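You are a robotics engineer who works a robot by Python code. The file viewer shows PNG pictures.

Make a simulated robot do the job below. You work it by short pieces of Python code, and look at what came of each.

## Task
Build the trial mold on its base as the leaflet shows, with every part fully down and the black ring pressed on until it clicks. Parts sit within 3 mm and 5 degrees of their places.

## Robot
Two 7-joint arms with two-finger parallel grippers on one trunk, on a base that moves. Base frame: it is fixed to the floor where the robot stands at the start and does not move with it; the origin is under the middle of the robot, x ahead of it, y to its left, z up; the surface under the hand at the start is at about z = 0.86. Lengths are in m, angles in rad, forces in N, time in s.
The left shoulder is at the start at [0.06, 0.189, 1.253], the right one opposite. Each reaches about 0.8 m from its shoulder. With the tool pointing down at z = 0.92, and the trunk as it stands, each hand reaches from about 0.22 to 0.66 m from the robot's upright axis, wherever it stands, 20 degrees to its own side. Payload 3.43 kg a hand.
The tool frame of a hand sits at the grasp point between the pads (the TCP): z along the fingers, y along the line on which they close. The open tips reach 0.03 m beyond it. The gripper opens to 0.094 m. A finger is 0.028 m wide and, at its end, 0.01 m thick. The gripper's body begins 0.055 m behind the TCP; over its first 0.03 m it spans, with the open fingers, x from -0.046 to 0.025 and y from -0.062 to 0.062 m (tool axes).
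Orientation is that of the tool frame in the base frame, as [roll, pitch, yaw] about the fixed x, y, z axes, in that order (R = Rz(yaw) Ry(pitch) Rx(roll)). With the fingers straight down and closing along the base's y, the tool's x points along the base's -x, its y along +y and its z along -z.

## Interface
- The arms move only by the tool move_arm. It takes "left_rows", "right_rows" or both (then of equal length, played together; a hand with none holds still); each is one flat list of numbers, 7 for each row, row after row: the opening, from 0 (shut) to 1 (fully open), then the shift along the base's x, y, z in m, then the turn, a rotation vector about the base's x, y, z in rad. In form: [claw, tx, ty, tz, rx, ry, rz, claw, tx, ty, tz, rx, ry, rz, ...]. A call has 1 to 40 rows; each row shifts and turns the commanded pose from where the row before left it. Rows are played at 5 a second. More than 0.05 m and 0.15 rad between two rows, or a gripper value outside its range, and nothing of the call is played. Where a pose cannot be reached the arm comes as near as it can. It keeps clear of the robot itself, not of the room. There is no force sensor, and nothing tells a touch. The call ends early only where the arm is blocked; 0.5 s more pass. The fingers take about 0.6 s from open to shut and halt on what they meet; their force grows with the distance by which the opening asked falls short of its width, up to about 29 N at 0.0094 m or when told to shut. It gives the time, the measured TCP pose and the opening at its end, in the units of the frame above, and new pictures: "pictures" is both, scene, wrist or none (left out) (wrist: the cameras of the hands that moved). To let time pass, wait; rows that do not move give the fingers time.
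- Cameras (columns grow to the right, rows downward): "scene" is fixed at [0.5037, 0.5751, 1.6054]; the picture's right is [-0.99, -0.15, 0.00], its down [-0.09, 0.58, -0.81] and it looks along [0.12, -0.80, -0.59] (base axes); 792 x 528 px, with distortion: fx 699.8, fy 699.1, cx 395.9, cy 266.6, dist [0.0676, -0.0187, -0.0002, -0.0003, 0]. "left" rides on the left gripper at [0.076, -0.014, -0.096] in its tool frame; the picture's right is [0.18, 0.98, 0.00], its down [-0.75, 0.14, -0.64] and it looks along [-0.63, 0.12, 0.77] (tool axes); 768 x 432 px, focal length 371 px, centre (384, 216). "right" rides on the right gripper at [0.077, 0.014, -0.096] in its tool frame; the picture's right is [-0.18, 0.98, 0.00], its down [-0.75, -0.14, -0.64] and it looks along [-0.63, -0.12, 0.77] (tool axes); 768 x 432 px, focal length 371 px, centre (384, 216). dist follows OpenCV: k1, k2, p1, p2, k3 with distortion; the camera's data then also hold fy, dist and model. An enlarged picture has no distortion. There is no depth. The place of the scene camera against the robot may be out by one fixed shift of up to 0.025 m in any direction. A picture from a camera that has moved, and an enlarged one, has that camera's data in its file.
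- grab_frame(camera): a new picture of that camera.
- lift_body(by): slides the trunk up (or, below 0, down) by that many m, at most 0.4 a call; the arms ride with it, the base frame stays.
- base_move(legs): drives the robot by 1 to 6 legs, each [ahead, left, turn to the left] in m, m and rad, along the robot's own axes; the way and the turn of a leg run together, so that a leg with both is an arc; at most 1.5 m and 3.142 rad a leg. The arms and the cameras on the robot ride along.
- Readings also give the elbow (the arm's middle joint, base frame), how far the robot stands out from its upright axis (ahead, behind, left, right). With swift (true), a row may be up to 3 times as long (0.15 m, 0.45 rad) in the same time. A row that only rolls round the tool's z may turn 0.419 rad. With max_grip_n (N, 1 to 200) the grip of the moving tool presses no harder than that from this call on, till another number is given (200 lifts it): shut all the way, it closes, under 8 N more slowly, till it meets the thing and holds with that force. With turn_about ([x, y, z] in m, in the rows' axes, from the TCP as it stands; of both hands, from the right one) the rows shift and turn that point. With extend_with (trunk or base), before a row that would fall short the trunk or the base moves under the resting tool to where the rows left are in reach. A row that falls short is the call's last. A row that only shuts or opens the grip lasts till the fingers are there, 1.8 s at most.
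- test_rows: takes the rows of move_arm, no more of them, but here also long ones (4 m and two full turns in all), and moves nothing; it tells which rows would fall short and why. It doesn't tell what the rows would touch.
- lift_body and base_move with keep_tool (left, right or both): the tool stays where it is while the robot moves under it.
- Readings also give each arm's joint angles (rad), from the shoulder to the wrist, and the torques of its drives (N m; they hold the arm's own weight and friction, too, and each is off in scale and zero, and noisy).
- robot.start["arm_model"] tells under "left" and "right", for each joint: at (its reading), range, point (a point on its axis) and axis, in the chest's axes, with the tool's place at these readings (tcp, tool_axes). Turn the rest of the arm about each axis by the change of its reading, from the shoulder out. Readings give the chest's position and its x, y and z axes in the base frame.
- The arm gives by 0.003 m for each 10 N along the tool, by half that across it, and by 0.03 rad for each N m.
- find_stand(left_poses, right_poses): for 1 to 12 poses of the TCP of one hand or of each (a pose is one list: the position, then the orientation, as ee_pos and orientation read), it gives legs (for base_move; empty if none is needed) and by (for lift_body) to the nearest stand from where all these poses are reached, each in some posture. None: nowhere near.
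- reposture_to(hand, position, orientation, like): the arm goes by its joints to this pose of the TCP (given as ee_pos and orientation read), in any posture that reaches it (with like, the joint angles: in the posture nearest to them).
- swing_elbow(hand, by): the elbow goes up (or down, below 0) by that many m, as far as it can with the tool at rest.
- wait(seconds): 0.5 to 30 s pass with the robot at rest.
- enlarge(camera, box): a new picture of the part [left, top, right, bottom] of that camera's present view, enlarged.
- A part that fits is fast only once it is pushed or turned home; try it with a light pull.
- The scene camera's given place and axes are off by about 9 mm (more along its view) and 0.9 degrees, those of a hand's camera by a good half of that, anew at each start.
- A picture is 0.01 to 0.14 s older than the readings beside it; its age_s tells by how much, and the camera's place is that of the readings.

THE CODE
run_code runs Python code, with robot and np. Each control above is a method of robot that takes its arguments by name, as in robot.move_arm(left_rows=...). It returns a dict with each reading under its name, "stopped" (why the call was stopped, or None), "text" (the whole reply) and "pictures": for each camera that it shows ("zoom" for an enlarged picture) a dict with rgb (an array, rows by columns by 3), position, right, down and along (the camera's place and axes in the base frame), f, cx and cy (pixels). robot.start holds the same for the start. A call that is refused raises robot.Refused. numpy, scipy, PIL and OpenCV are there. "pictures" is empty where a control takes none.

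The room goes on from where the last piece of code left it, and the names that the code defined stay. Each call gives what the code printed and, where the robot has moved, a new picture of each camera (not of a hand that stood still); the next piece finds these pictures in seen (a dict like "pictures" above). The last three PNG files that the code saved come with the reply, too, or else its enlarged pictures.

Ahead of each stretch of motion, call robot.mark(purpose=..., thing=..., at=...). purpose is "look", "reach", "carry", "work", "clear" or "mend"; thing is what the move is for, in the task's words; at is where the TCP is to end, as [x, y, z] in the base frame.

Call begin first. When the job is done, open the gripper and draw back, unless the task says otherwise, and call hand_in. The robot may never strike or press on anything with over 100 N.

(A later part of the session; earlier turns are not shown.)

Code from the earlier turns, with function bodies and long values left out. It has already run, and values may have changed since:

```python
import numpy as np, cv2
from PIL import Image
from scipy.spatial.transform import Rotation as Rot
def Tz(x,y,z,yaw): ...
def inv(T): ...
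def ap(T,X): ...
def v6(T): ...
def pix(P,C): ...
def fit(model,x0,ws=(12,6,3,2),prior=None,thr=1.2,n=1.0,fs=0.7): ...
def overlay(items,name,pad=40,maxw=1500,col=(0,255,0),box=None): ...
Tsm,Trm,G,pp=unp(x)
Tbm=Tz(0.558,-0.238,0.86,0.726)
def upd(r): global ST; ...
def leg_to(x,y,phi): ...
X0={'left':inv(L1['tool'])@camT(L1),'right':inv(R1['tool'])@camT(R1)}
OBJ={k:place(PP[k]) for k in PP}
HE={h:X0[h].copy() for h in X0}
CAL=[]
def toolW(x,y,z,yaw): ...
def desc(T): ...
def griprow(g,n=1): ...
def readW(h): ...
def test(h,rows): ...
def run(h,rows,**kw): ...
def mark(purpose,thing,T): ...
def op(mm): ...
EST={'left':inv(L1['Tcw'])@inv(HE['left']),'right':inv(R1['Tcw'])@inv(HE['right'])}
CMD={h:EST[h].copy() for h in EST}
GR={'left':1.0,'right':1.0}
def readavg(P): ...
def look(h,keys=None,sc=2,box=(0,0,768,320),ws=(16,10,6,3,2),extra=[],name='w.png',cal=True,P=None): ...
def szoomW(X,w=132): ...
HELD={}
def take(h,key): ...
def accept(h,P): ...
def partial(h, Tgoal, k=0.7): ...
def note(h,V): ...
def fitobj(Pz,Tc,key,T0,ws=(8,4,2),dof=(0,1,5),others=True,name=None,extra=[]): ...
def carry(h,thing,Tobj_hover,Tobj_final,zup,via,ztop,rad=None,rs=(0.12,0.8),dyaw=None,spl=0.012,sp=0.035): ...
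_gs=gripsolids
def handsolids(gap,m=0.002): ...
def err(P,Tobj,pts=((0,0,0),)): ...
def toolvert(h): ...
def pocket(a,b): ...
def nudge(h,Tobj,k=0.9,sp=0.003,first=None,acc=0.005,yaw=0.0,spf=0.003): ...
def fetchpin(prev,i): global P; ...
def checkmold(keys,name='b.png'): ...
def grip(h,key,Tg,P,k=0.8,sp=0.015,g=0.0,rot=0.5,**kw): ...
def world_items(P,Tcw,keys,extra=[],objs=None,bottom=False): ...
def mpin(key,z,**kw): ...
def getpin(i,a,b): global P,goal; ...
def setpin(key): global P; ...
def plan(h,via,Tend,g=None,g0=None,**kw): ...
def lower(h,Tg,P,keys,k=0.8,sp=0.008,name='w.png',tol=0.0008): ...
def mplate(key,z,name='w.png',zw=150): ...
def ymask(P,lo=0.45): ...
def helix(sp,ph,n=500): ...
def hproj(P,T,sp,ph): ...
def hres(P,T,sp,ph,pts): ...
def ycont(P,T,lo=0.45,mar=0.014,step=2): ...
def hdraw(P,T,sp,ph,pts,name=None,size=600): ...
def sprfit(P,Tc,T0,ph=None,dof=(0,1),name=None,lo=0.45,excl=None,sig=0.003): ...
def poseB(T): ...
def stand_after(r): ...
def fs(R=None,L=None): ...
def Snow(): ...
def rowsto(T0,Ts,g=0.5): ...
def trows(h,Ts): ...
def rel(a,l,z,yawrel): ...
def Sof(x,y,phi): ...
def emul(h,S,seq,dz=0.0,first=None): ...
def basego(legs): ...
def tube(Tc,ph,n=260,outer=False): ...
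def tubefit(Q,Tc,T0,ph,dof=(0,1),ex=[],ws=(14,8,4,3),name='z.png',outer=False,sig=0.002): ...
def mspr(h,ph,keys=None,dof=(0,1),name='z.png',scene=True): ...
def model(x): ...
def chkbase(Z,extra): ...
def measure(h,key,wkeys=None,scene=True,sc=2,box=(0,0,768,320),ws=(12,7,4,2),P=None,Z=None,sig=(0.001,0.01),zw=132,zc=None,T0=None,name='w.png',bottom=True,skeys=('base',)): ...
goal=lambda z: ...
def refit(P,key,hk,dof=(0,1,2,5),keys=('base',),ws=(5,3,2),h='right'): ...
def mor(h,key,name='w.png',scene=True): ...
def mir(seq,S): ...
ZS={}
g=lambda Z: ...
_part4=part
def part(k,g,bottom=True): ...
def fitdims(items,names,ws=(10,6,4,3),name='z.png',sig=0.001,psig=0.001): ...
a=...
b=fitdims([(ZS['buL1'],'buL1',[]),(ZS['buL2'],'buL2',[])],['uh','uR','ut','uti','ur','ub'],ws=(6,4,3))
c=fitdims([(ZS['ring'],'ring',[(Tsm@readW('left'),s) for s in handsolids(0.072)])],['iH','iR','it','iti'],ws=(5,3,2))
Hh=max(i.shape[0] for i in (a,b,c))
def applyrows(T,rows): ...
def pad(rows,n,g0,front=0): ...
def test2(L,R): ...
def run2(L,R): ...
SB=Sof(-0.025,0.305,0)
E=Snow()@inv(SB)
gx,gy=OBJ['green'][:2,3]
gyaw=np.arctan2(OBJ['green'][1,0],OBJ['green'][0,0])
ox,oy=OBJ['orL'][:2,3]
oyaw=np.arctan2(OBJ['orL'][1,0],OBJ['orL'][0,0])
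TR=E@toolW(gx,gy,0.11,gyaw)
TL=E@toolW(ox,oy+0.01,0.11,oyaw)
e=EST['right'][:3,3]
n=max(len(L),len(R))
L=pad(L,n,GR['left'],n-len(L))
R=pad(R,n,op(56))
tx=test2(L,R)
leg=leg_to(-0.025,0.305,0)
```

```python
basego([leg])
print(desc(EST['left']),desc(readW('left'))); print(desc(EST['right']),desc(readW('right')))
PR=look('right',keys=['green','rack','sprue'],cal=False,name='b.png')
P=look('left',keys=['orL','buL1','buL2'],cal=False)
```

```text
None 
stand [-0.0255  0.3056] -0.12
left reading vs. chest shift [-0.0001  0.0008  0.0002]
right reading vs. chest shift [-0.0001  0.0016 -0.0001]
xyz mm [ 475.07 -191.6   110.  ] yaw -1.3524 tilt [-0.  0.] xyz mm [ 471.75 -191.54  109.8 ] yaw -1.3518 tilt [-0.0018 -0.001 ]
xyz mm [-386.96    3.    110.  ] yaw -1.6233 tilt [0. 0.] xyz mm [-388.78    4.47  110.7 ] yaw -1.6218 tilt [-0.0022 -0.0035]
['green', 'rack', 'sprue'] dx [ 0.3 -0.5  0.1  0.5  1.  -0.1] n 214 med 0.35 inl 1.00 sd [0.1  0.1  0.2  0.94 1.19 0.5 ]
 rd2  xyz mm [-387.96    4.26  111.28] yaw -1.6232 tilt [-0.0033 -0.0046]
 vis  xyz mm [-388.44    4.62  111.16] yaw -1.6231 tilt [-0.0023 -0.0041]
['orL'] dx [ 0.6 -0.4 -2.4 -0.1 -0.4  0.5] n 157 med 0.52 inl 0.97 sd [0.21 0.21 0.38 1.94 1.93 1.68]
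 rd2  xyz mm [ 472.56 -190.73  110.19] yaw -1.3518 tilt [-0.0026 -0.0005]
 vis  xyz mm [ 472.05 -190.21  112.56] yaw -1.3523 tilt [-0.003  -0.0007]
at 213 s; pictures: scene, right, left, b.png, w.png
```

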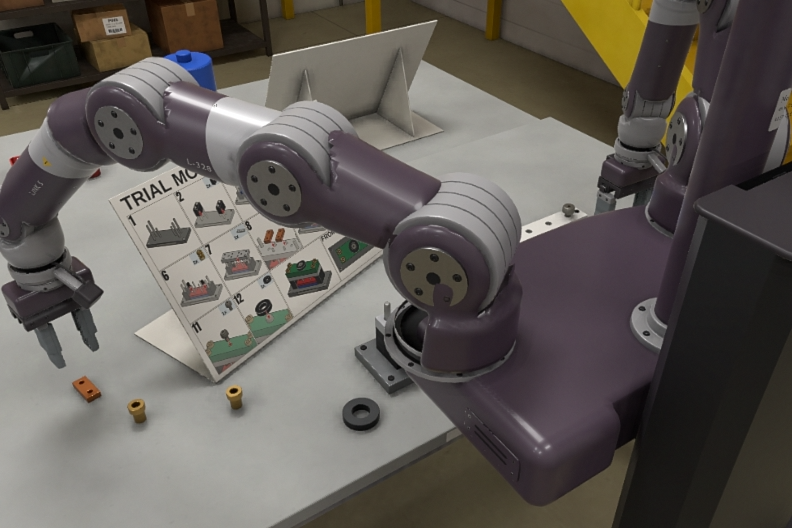

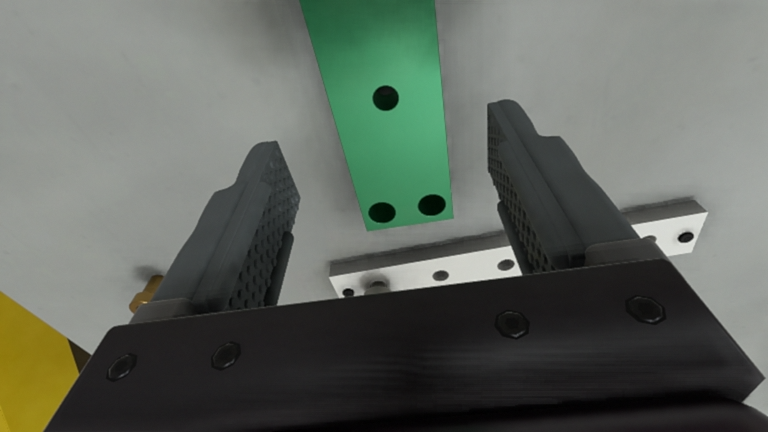

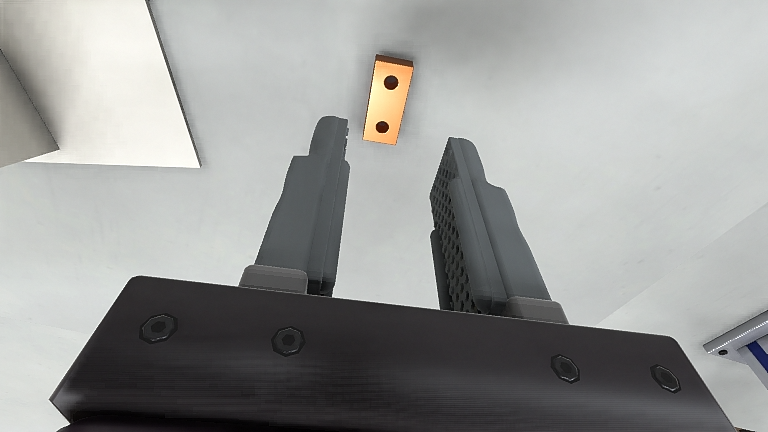

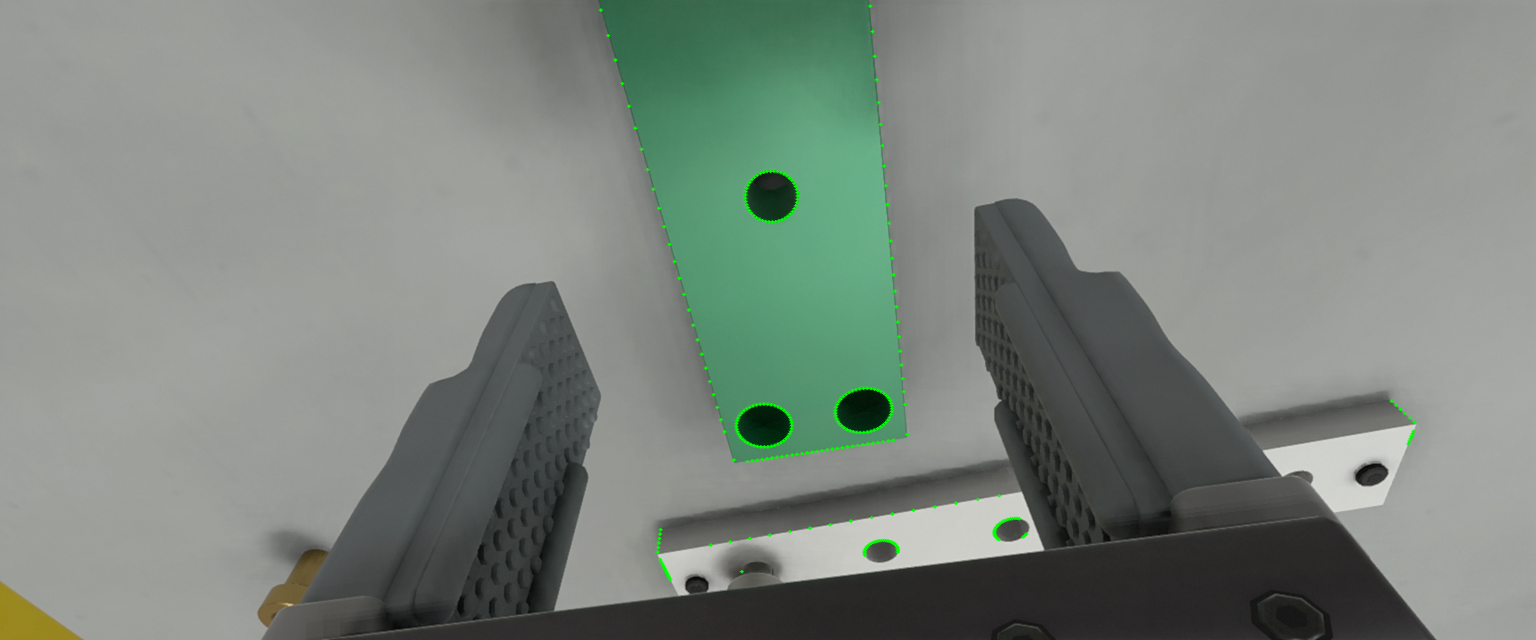

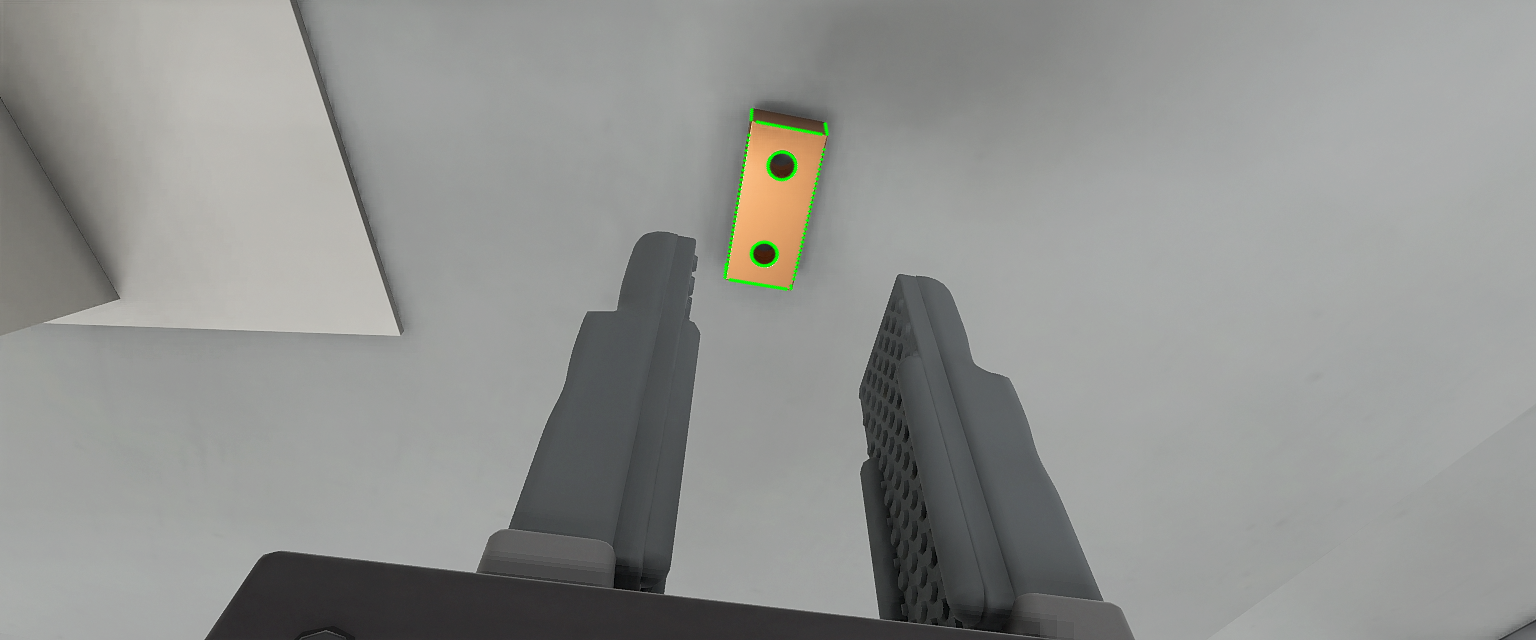

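```python
note('right',PR['V']); accept('right',PR)
print([c[0][0] for c in CAL].count('l'),len(CAL))
for h in ('left','right'): print(h,(v6(inv(X0[h])@HE[h])*1000).round(2),(HE[h][:3,3]*1000).round(2))
for c in CAL:
    if c[0]=='left':
        V=inv(c[2])@inv(HE['left']); print(desc(inv(Tbm)@c[1]),'| vis-rd',((V[:3,3]-(inv(Tbm)@c[1])[:3,3])*1000).round(2),c[3])
print(_gs(0.036,0)); 
Z=szoomW((0.473,-0.195,0.05),130)
def fingerdraw(Z,T,gap,name):
    im=cv2.resize((255*(Z['rgb']/255.)**0.7).astype(np.uint8),None,fx=2,fy=2,interpolation=cv2.INTER_CUBIC)
    for sy in (1,-1):
        for sx in (1,-1):
            u=pix(Z,ap(Tsm@T,[(sx*0.014,sy*gap/2,0.0299),(sx*0.014,sy*gap/2,-0.02)]))*2+0.5
            cv2.line(im,tuple(int(v) for v in u[0]),tuple(int(v) for v in u[1]),(0,255,0),1); cv2.circle(im,tuple(int(v) for v in u[0]),3,(255,0,0),1)
    Image.fromarray(im).save(name)
fingerdraw(Z,readavg(P),P['gap'],'z.png')
```

```text
off  [ 2.8  3.1  2.6  2.3 -5.6  3.4]
4 22
left [-2.3  -1.06  2.2  -5.95  1.88 -0.06] [ 74.32 -17.35 -93.68]
right [0.51 1.5  3.6  2.63 5.35 3.15] [ 72.47  11.93 -94.9 ]
xyz mm [184.56  33.27 225.95] yaw -0.9899 tilt [ 0.0021 -0.0003] | vis-rd [-0.58 -0.82 -0.29] 1.0
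xyz mm [261.35  87.95  97.84] yaw 0.3806 tilt [0.0049 0.003 ] | vis-rd [ 1.15  0.47 -0.51] 1.0
xyz mm [ 72.97  -2.77 168.93] yaw 0.0031 tilt [-0.005  -0.0055] | vis-rd [1.02 0.67 0.45] 1.0
xyz mm [ 75.34   0.69 159.56] yaw -0.0050 tilt [ 0.0036 -0.0077] | vis-rd [-0.17  0.18  0.84] 1.0
[('b', (-0.05, -0.066, -0.085), (0.027, 0.066, -0.053)), ('b', (-0.014, 0.018, 0.0), (0.014, 0.03, 0.03)), ('b', (-0.017, 0.016, -0.055), (0.017, 0.039, 0.006)), ('b', (-0.014, -0.03, 0.0), (0.014, -0.018, 0.03)), ('b', (-0.017, -0.039, -0.055), (0.017, -0.016, 0.006))]
at 213 s; pictures: z.png
```

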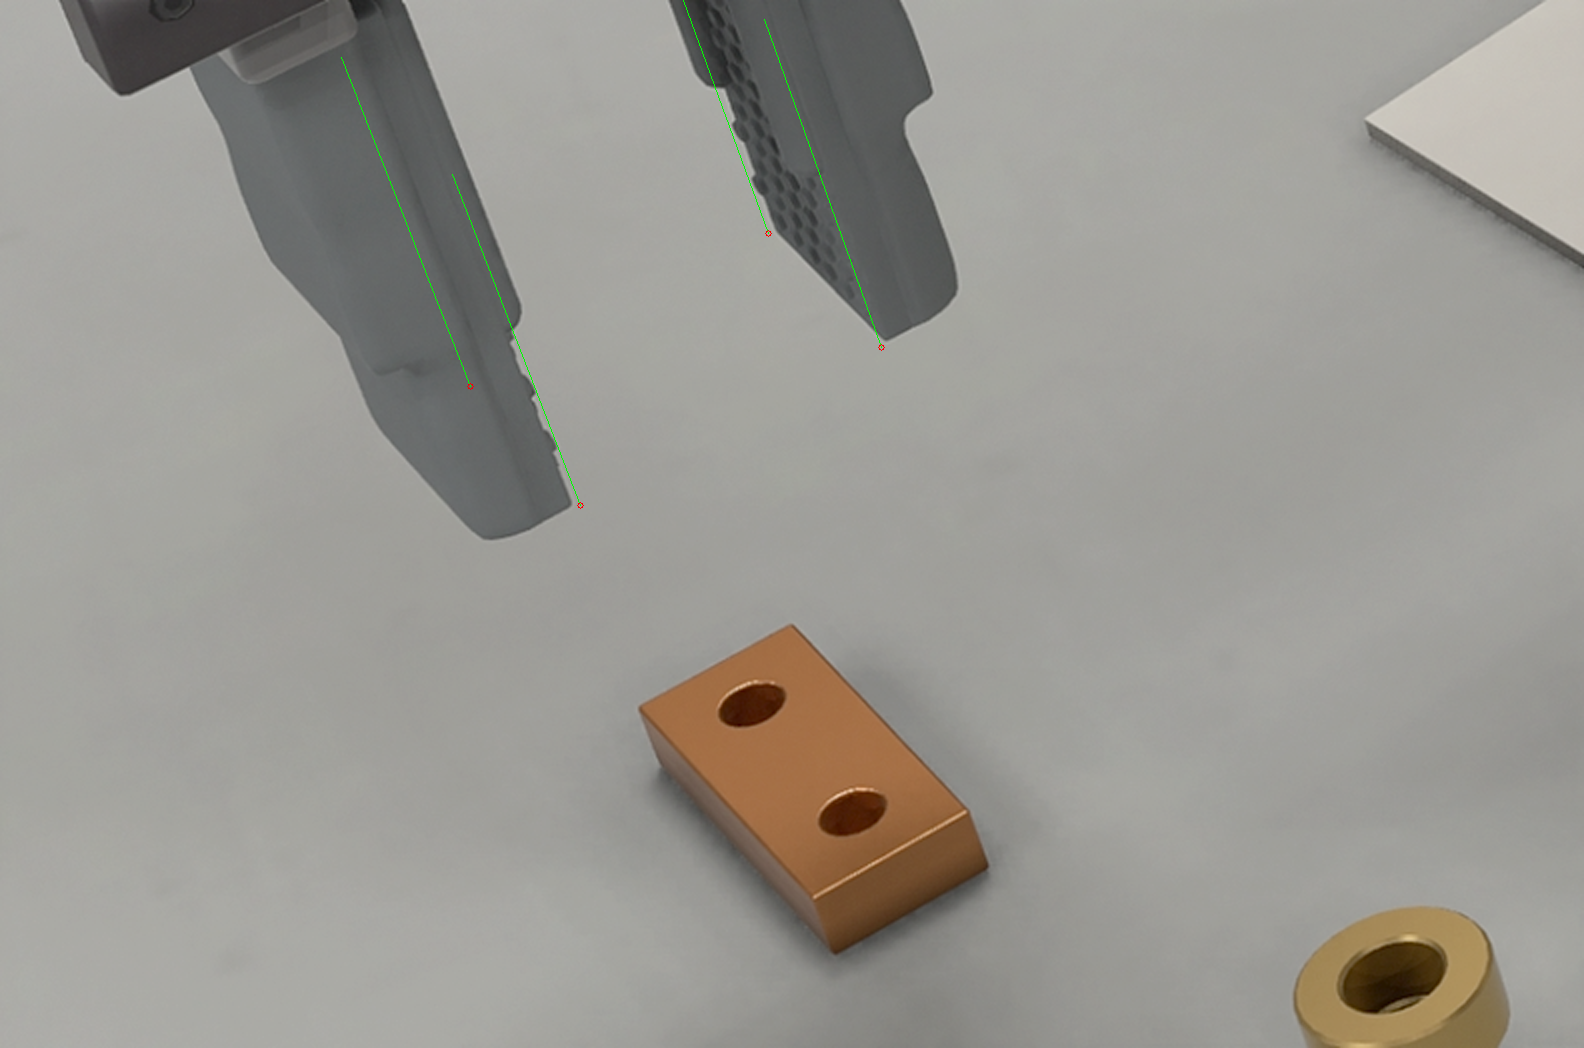

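```python
V=P['V'].copy(); V[2,3]=0.1108; V[1,3]-=0.0005; P['V']=V; note('left',V); accept('left',P)
Tg=toolW(ox,oy,0.0325,oyaw); Te=partial('left',Tg,1.0); e=Te[:3,3]
rows=plan('left',[(e[0],e[1],0.07)],Te,speeds=[0.025,0.013],rad=0.015,rs=(0,0.6),acc=0.008); tx=test('left',rows); print(tx); assert tx.startswith('every')
run('left',rows)
P=look('left',keys=['orL'],cal=False)
Z=szoomW((0.473,-0.198,0.015),90); fingerdraw(Z,readavg(P),P['gap'],'z.png')
```

```text
off  [ 0.   3.6 -0.3  2.9 -1.5  1.7]
every row is in reach
t 214.8 rows 7 gap 35.9 q [0.613, 1.497, -0.042, 0.834, 0.003, 0.85, -0.394] chest z 1.2531
 est  xyz mm [ 474.5  -200.56   32.5 ] yaw -1.3505 tilt [0. 0.]
 read xyz mm [ 477.64 -202.24   29.8 ] yaw -1.3488 tilt [-0.0033  0.0009]
['orL'] dx [ 1.2  0.5 -0.8  0.   0.1  3.2] n 157 med 0.35 inl 0.94 sd [0.09 0.06 0.18 1.95 1.85 1.39]
 rd2  xyz mm [ 477.84 -202.67   30.26] yaw -1.3495 tilt [-0.0025  0.0013]
 vis  xyz mm [ 478.06 -201.43   31.09] yaw -1.3527 tilt [-0.0024  0.0013]
at 215 s; pictures: scene, left, w.png, z.png
```

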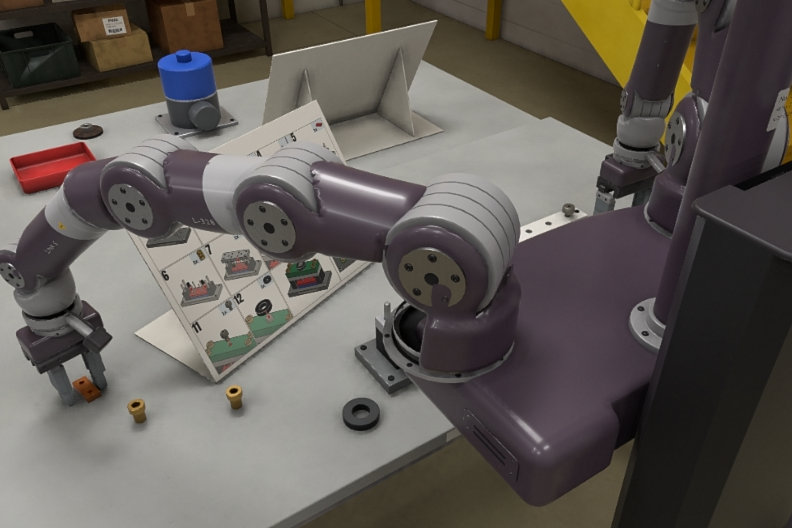

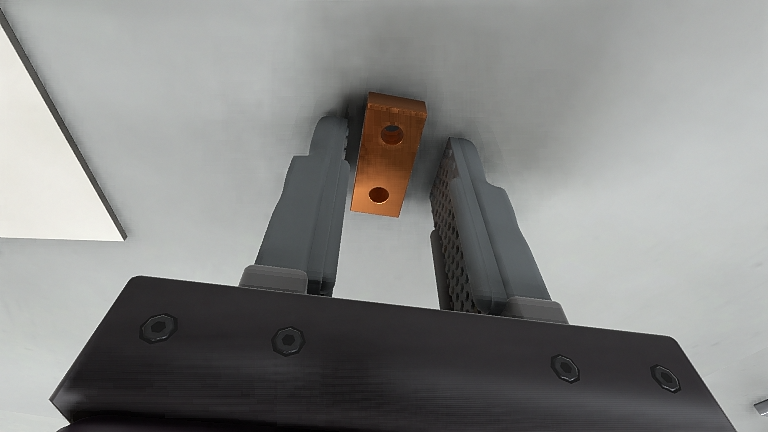

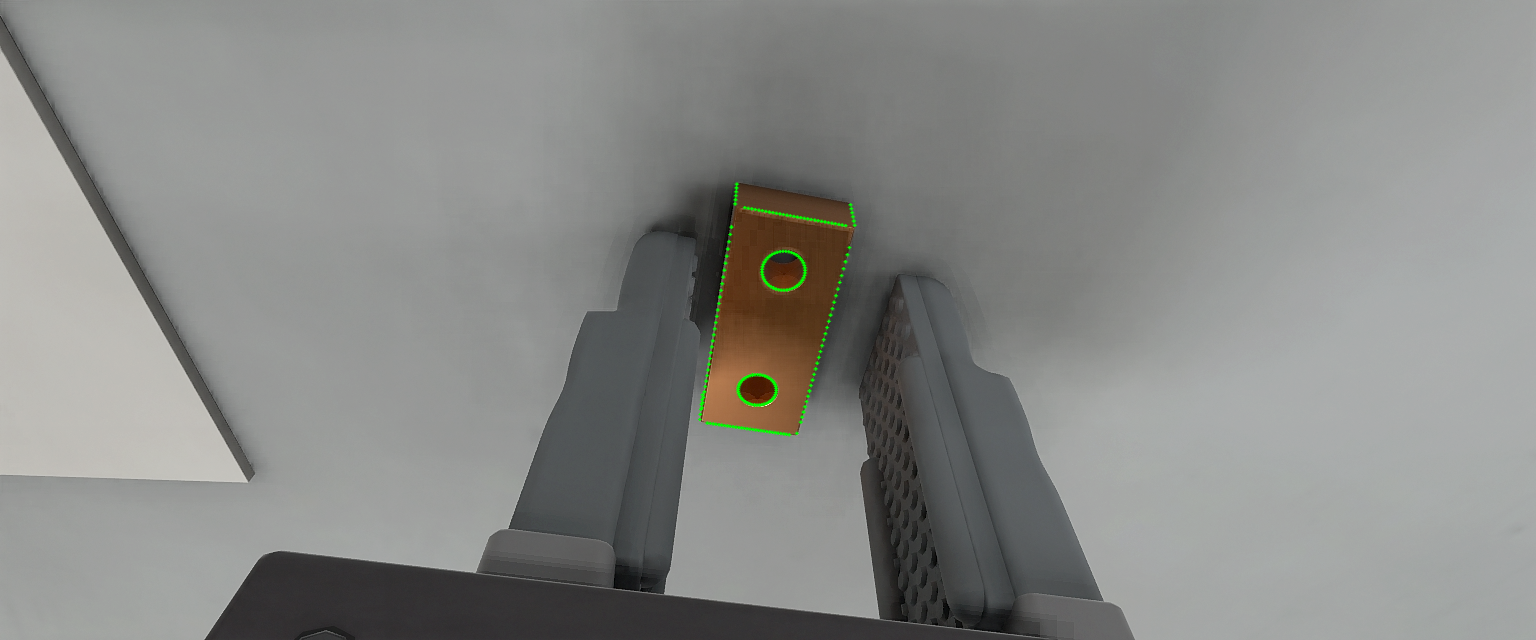

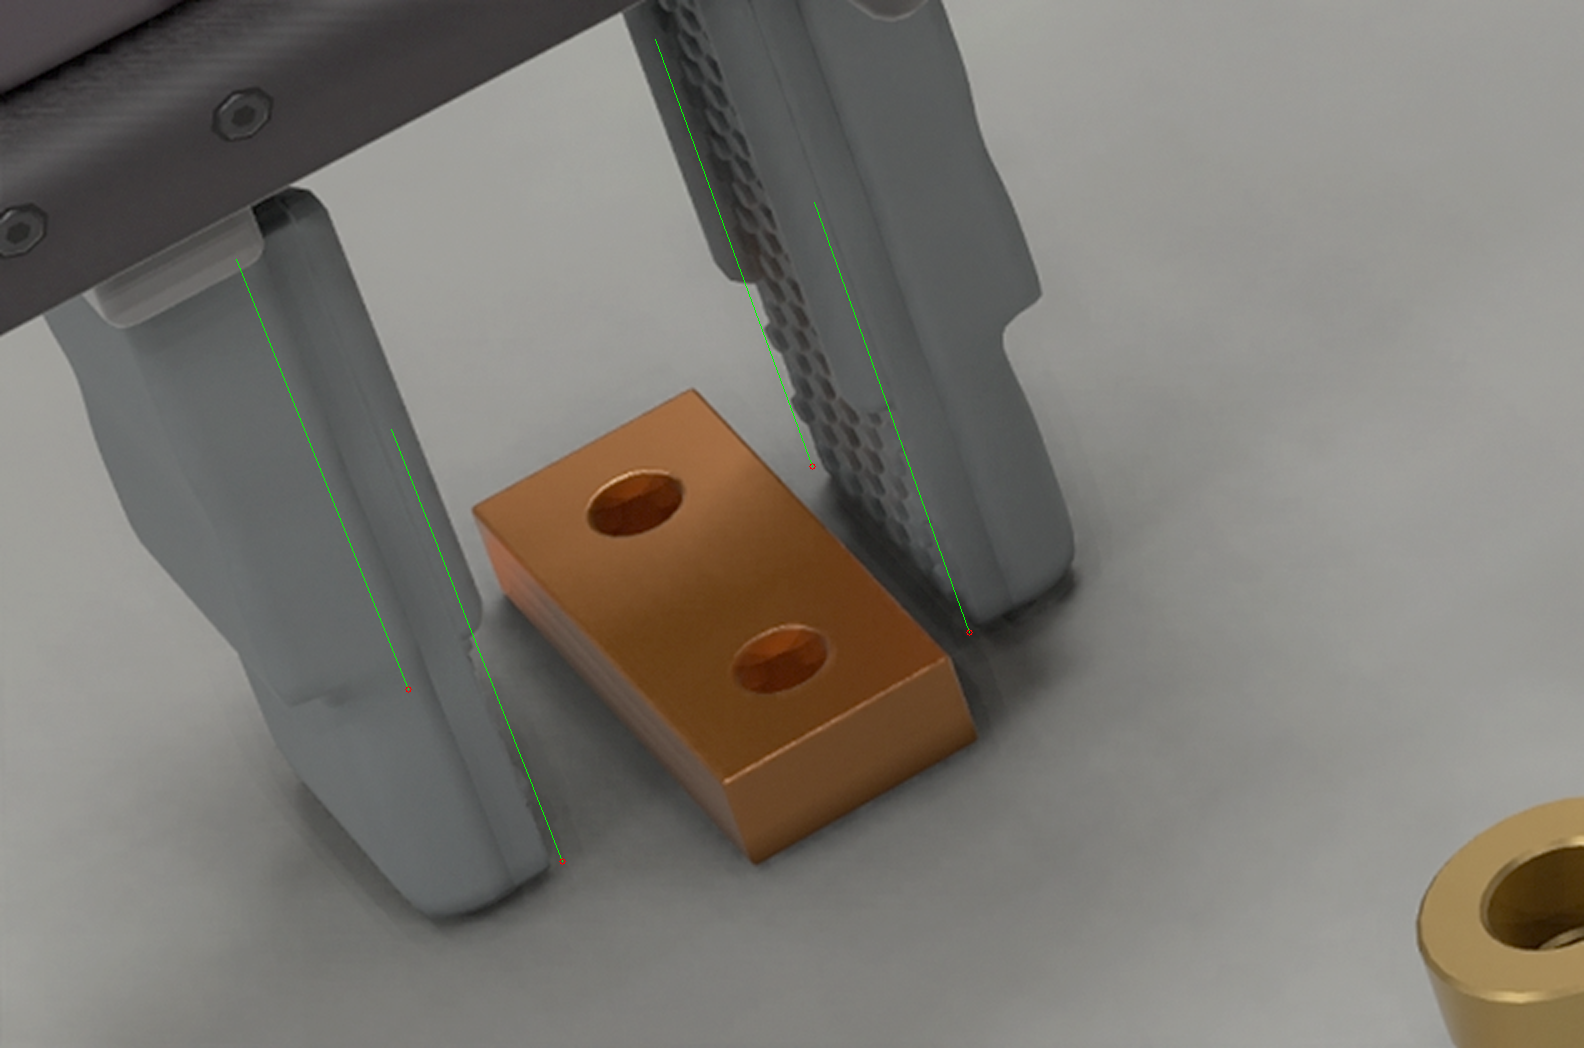

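```python
V=P['V'].copy(); V[2,3]=0.0307; V[1,3]-=0.0002; P['V']=V; note('left',V); accept('left',P)
run('left',griprow(0)); take('left','orL'); HELD['left'][1][1,3]=0
P=measure('left','orL',wkeys=[],zw=90,sig=(0.001,0.004)); accept('left',P)
```

```text
off  [ 3.6  2.5 -2.1  0.5 -0.2 -0.6]
t 215.4 rows 1 gap 18.9 q [0.614, 1.497, -0.042, 0.833, 0.003, 0.852, -0.394] chest z 1.2531
 est  xyz mm [ 478.06 -201.63   30.7 ] yaw -1.3527 tilt [-0.0024  0.0013]
 read xyz mm [ 477.69 -201.88   29.8 ] yaw -1.3518 tilt [0.0004 0.0027]
[] dx [-0.5 -0.2  0.7 -0.6 -0.3  3.1  0.6  0.  -0.3  0.6 -0.8  1.1 -0.   0. ] n [105, 102] med 0.28 inl 0.98 sd [1.02 0.37 0.92 2.8  2.33 2.25 0.13 0.06 0.22 3.35 2.37 2.01]
 rd2  xyz mm [ 477.89 -202.32   30.23] yaw -1.3510 tilt [-0.0004  0.0026]
 vis  xyz mm [ 477.78 -202.82   29.57] yaw -1.3542 tilt [-0.0005  0.0019]
 part xyz mm [ 477.45 -201.58   -1.46] yaw -1.3508 lean [-0.0002 -0.0012]
 in hand [ 1.28  0.01 31.03]
at 215 s; pictures: scene, left, w.png
```

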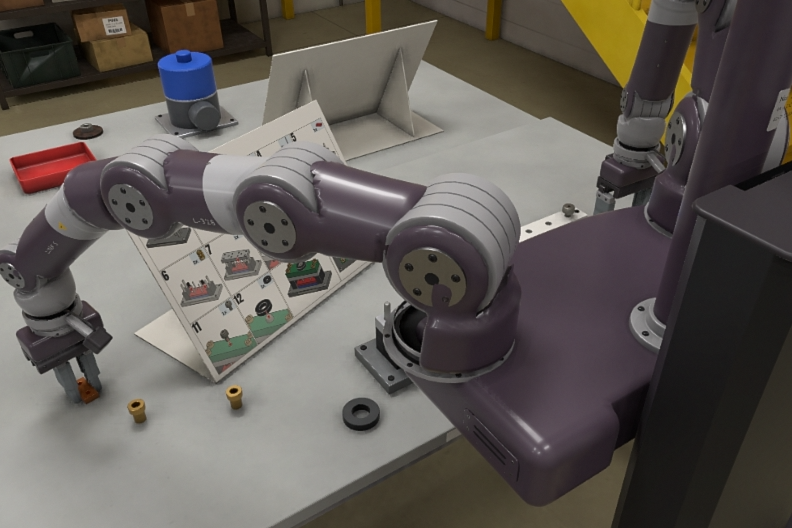

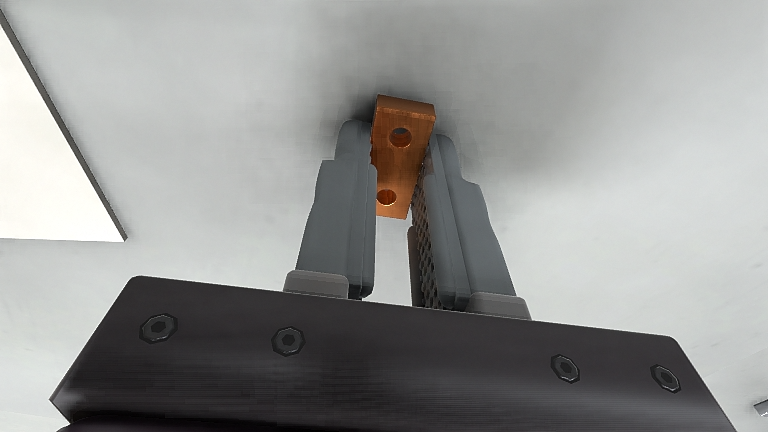

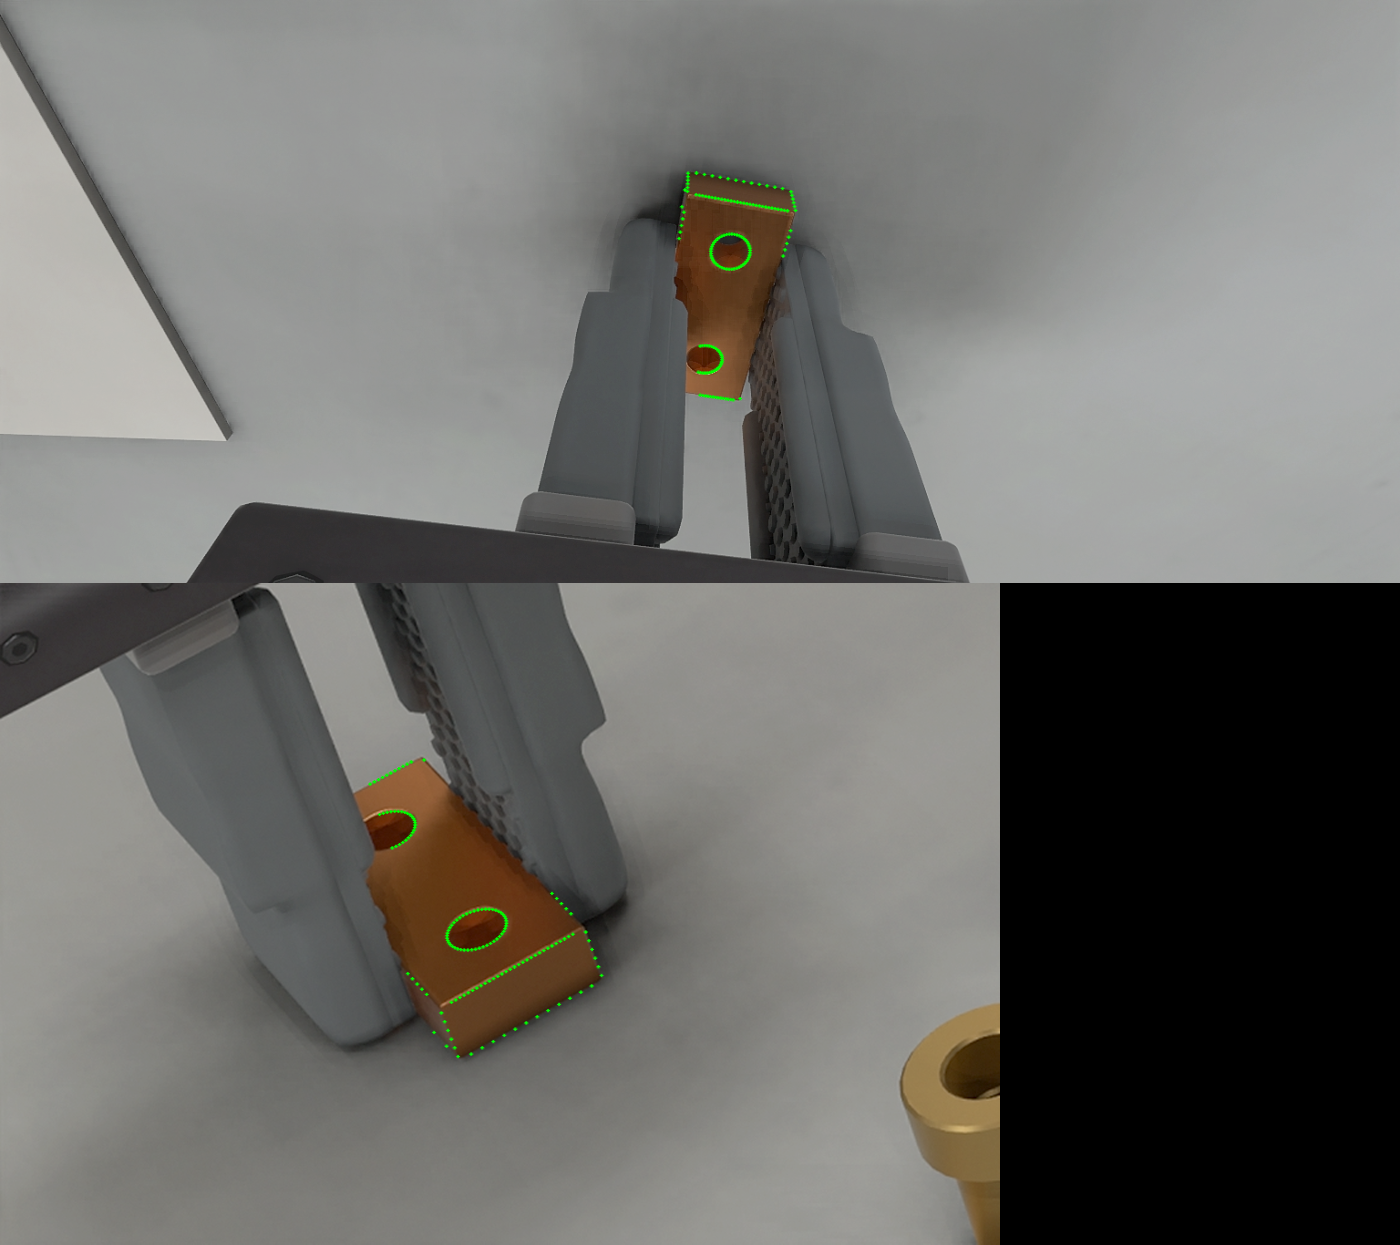

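```python
EST['left'][2,3]=0.0307; EST['left'][1,3]+=0.001
goal=lambda z:Tz(0.0219,-0.0001,z,-np.pi/2)
carry('left','orange bar',goal(0.102),goal(0.0808),0.095,[(0.41,-0.06,0.13),(0.17,-0.005,0.162)],0.162,rad=[0.04,0.1,0.08,0.015],sp=0.032,spl=0.009)
WK=['base','gray','orR']
P=mor('left','orL',scene=False)
```

```text
every row is in reach
t 221.3 rows 24 gap 18.9 q [-0.517, 0.51, 0.408, 2.124, 0.031, 0.098, 0.487] chest z 1.2569
 est  xyz mm [ 23.31  -2.02 132.2 ] yaw -1.5766 tilt [-0.0005  0.0036]
 read xyz mm [ 21.83  -1.88 135.3 ] yaw -1.5698 tilt [0.002  0.0036]
['base', 'gray', 'orR'] dx [ 0.1 -0.2  1.3  4.5 -4.6  3.7  0.2  0.  -0.  -0.1  1.3  4.3  0.   0. ] n [191, 193, 139, 108] med 0.78 inl 0.81 sd [0.06 0.06 0.05 0.79 1.11 0.51 0.15 0.06 0.22 3.7  2.99 2.21]
 rd2  xyz mm [ 21.54  -1.56 134.63] yaw -1.5704 tilt [0.002  0.0029]
 vis  xyz mm [ 21.3   -1.44 133.32] yaw -1.5741 tilt [-0.0026  0.0074]
 part xyz mm [ 21.12  -0.43 102.27] yaw -1.5665 lean [ 0.005 -0.   ]
 in hand [ 1.09  0.05 31.05]
 off  [ 1.3  2.9 -0.9  0.4  3.6  0.5]
at 221 s; pictures: scene, left, w.png
```

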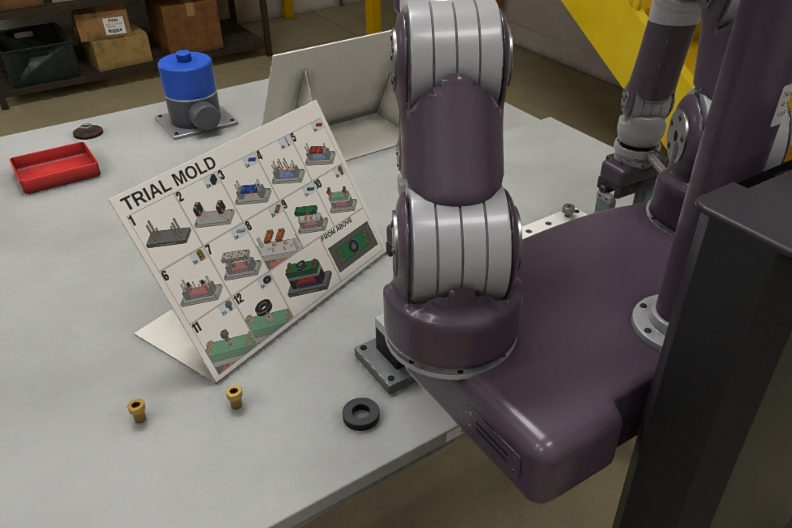

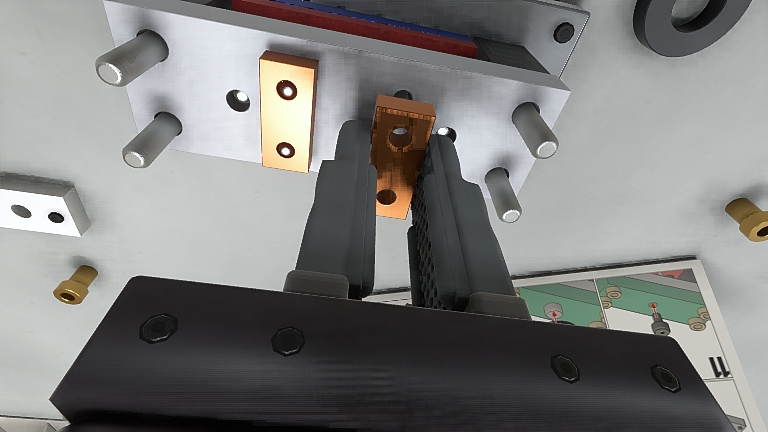

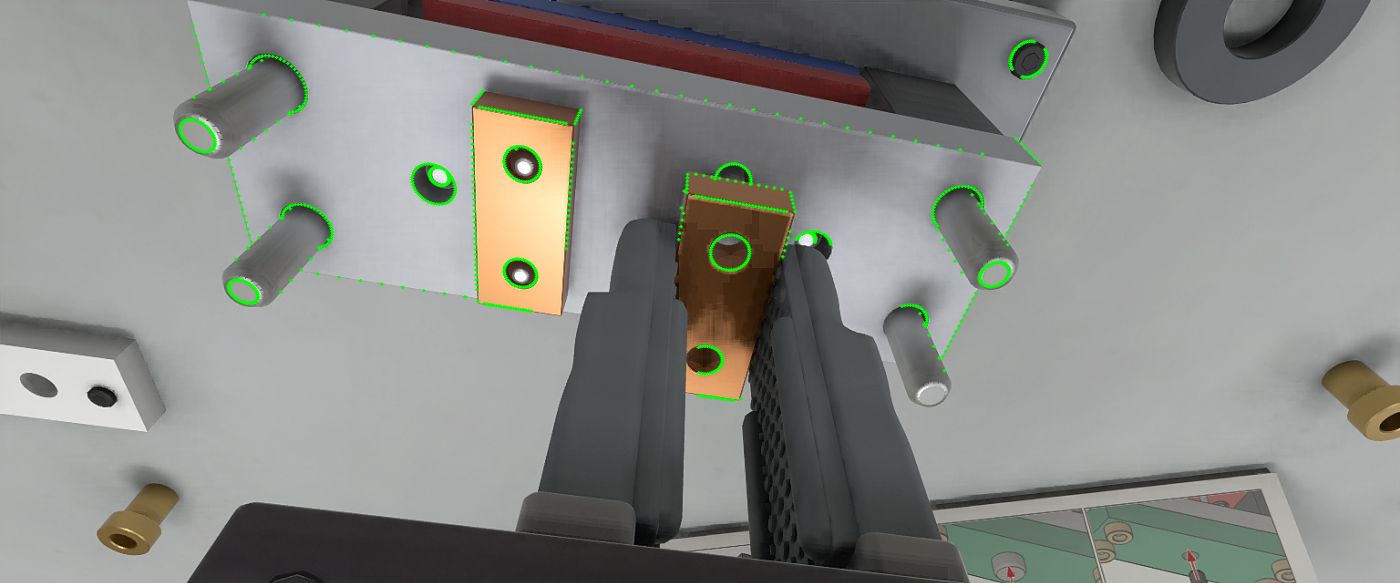

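```python
nudge('left',goal(0.0942),k=0.8,first=0.003,sp=0.004)
P=mor('left','orL',scene=False,name='b.png')
if err(P,goal(0.094),[(0.013,0,0),(-0.013,0,0)])<0.0010:
    nudge('left',goal(0.0813),k=0.6,first=0.001,sp=0.004,spf=0.002)
    P=mor('left','orL',scene=False)
```

```text
t 222.3 rows 3 gap 18.9 q [-0.511, 0.534, 0.421, 2.108, 0.038, 0.079, 0.476] chest z 1.2569
 est  xyz mm [ 21.92  -1.17 125.25] yaw -1.5741 tilt [-0.0026  0.0074]
 read xyz mm [ 21.1   -2.71 124.7 ] yaw -1.5698 tilt [0.004  0.0036]
['base', 'gray', 'orR'] dx [-0.2  0.3 -0.4  2.3 -1.5  2.7 -0.   0.   0.   0.3  0.6  1.9  0.   0. ] n [178, 173, 139, 108] med 0.74 inl 0.79 sd [0.05 0.05 0.05 0.72 1.01 0.46 0.15 0.06 0.22 3.71 3.   2.17]
 rd2  xyz mm [ 22.02  -2.4  124.5 ] yaw -1.5702 tilt [0.0036 0.0024]
 vis  xyz mm [ 22.37  -2.56 124.94] yaw -1.5729 tilt [0.0022 0.0047]
 part xyz mm [22.27 -1.39 93.9 ] yaw -1.5634 lean [ 0.002  -0.0054]
 in hand [ 1.11  0.05 31.04]
 off  [ 1.8  1.5 -1.3  5.1  0.9  1.7]
at 222 s; pictures: scene, left, b.png
```

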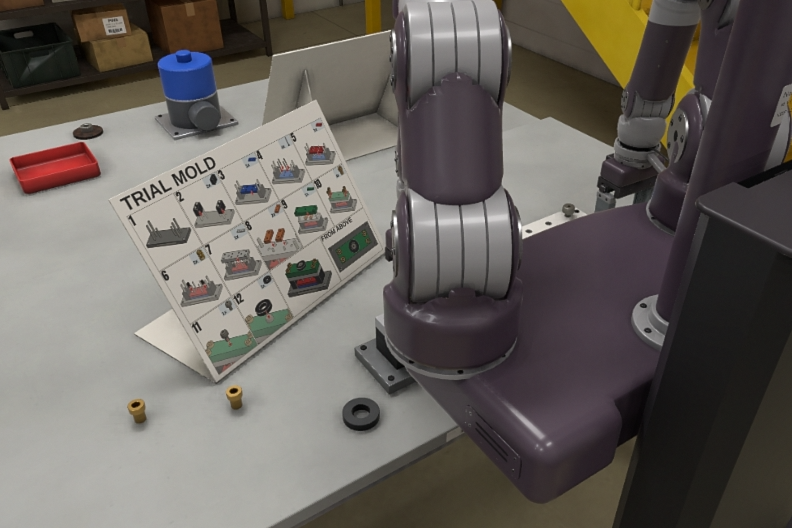

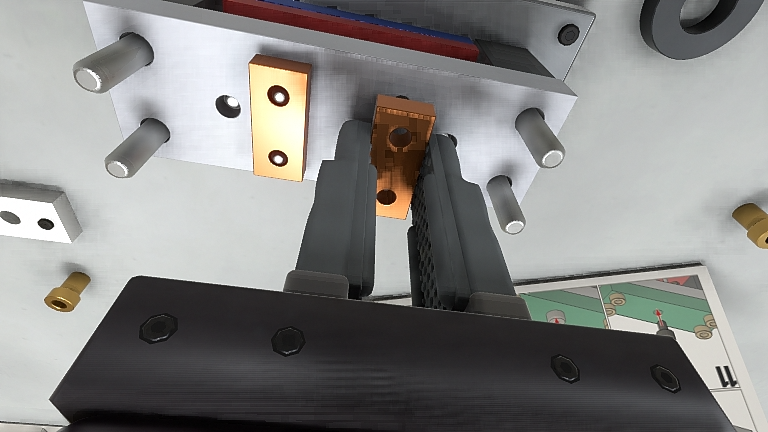

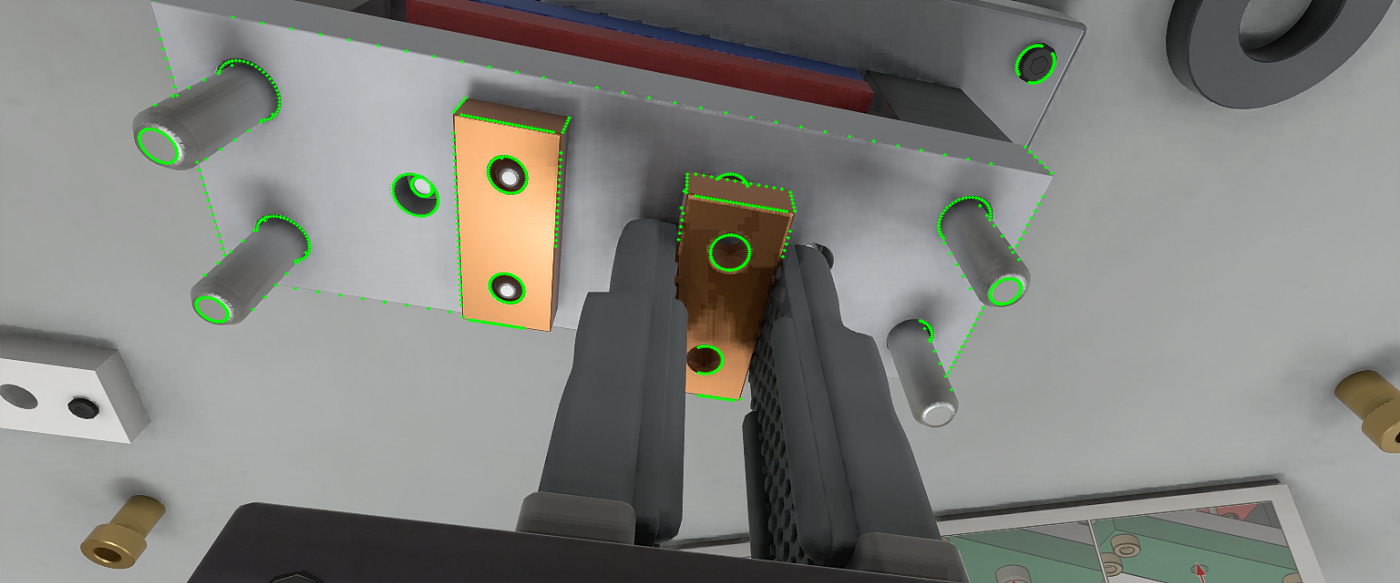

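```python
nudge('left',goal(0.0816),k=0.9,first=0.001,sp=0.0035,spf=0.0016)
P=mor('left','orL',scene=False); print(ST['left_joint torques'])
```

```text
t 223.6 rows 5 gap 18.9 q [-0.515, 0.569, 0.443, 2.084, 0.059, 0.045, 0.457] chest z 1.2569
 est  xyz mm [ 22.03  -1.4  112.63] yaw -1.5729 tilt [0.0022 0.0047]
 read xyz mm [ 22.12  -2.01 112.1 ] yaw -1.5698 tilt [0.002  0.0036]
['base', 'gray', 'orR'] dx [ 0.  -0.6  1.3  2.9 -0.1  2.9 -0.   0.  -0.   1.   0.3 -0.4  0.   0. ] n [173, 164, 134, 108] med 0.64 inl 0.76 sd [0.03 0.04 0.04 0.62 0.89 0.42 0.15 0.06 0.23 3.76 3.04 2.18]
 rd2  xyz mm [ 22.2   -1.76 112.83] yaw -1.5711 tilt [0.0015 0.0026]
 vis  xyz mm [ 21.59  -1.74 111.5 ] yaw -1.5740 tilt [0.0014 0.0055]
 part xyz mm [21.5  -0.56 80.44] yaw -1.5649 lean [ 0.0019 -0.0049]
 in hand [ 1.13  0.07 31.06]
 off  [ 1.3  1.2 -2.4  4.3  1.7  0.6]
[0.09, -9.31, -5.56, -1.36, 0.16, -0.1, -0.03]
at 224 s; pictures: scene, left, w.png
```

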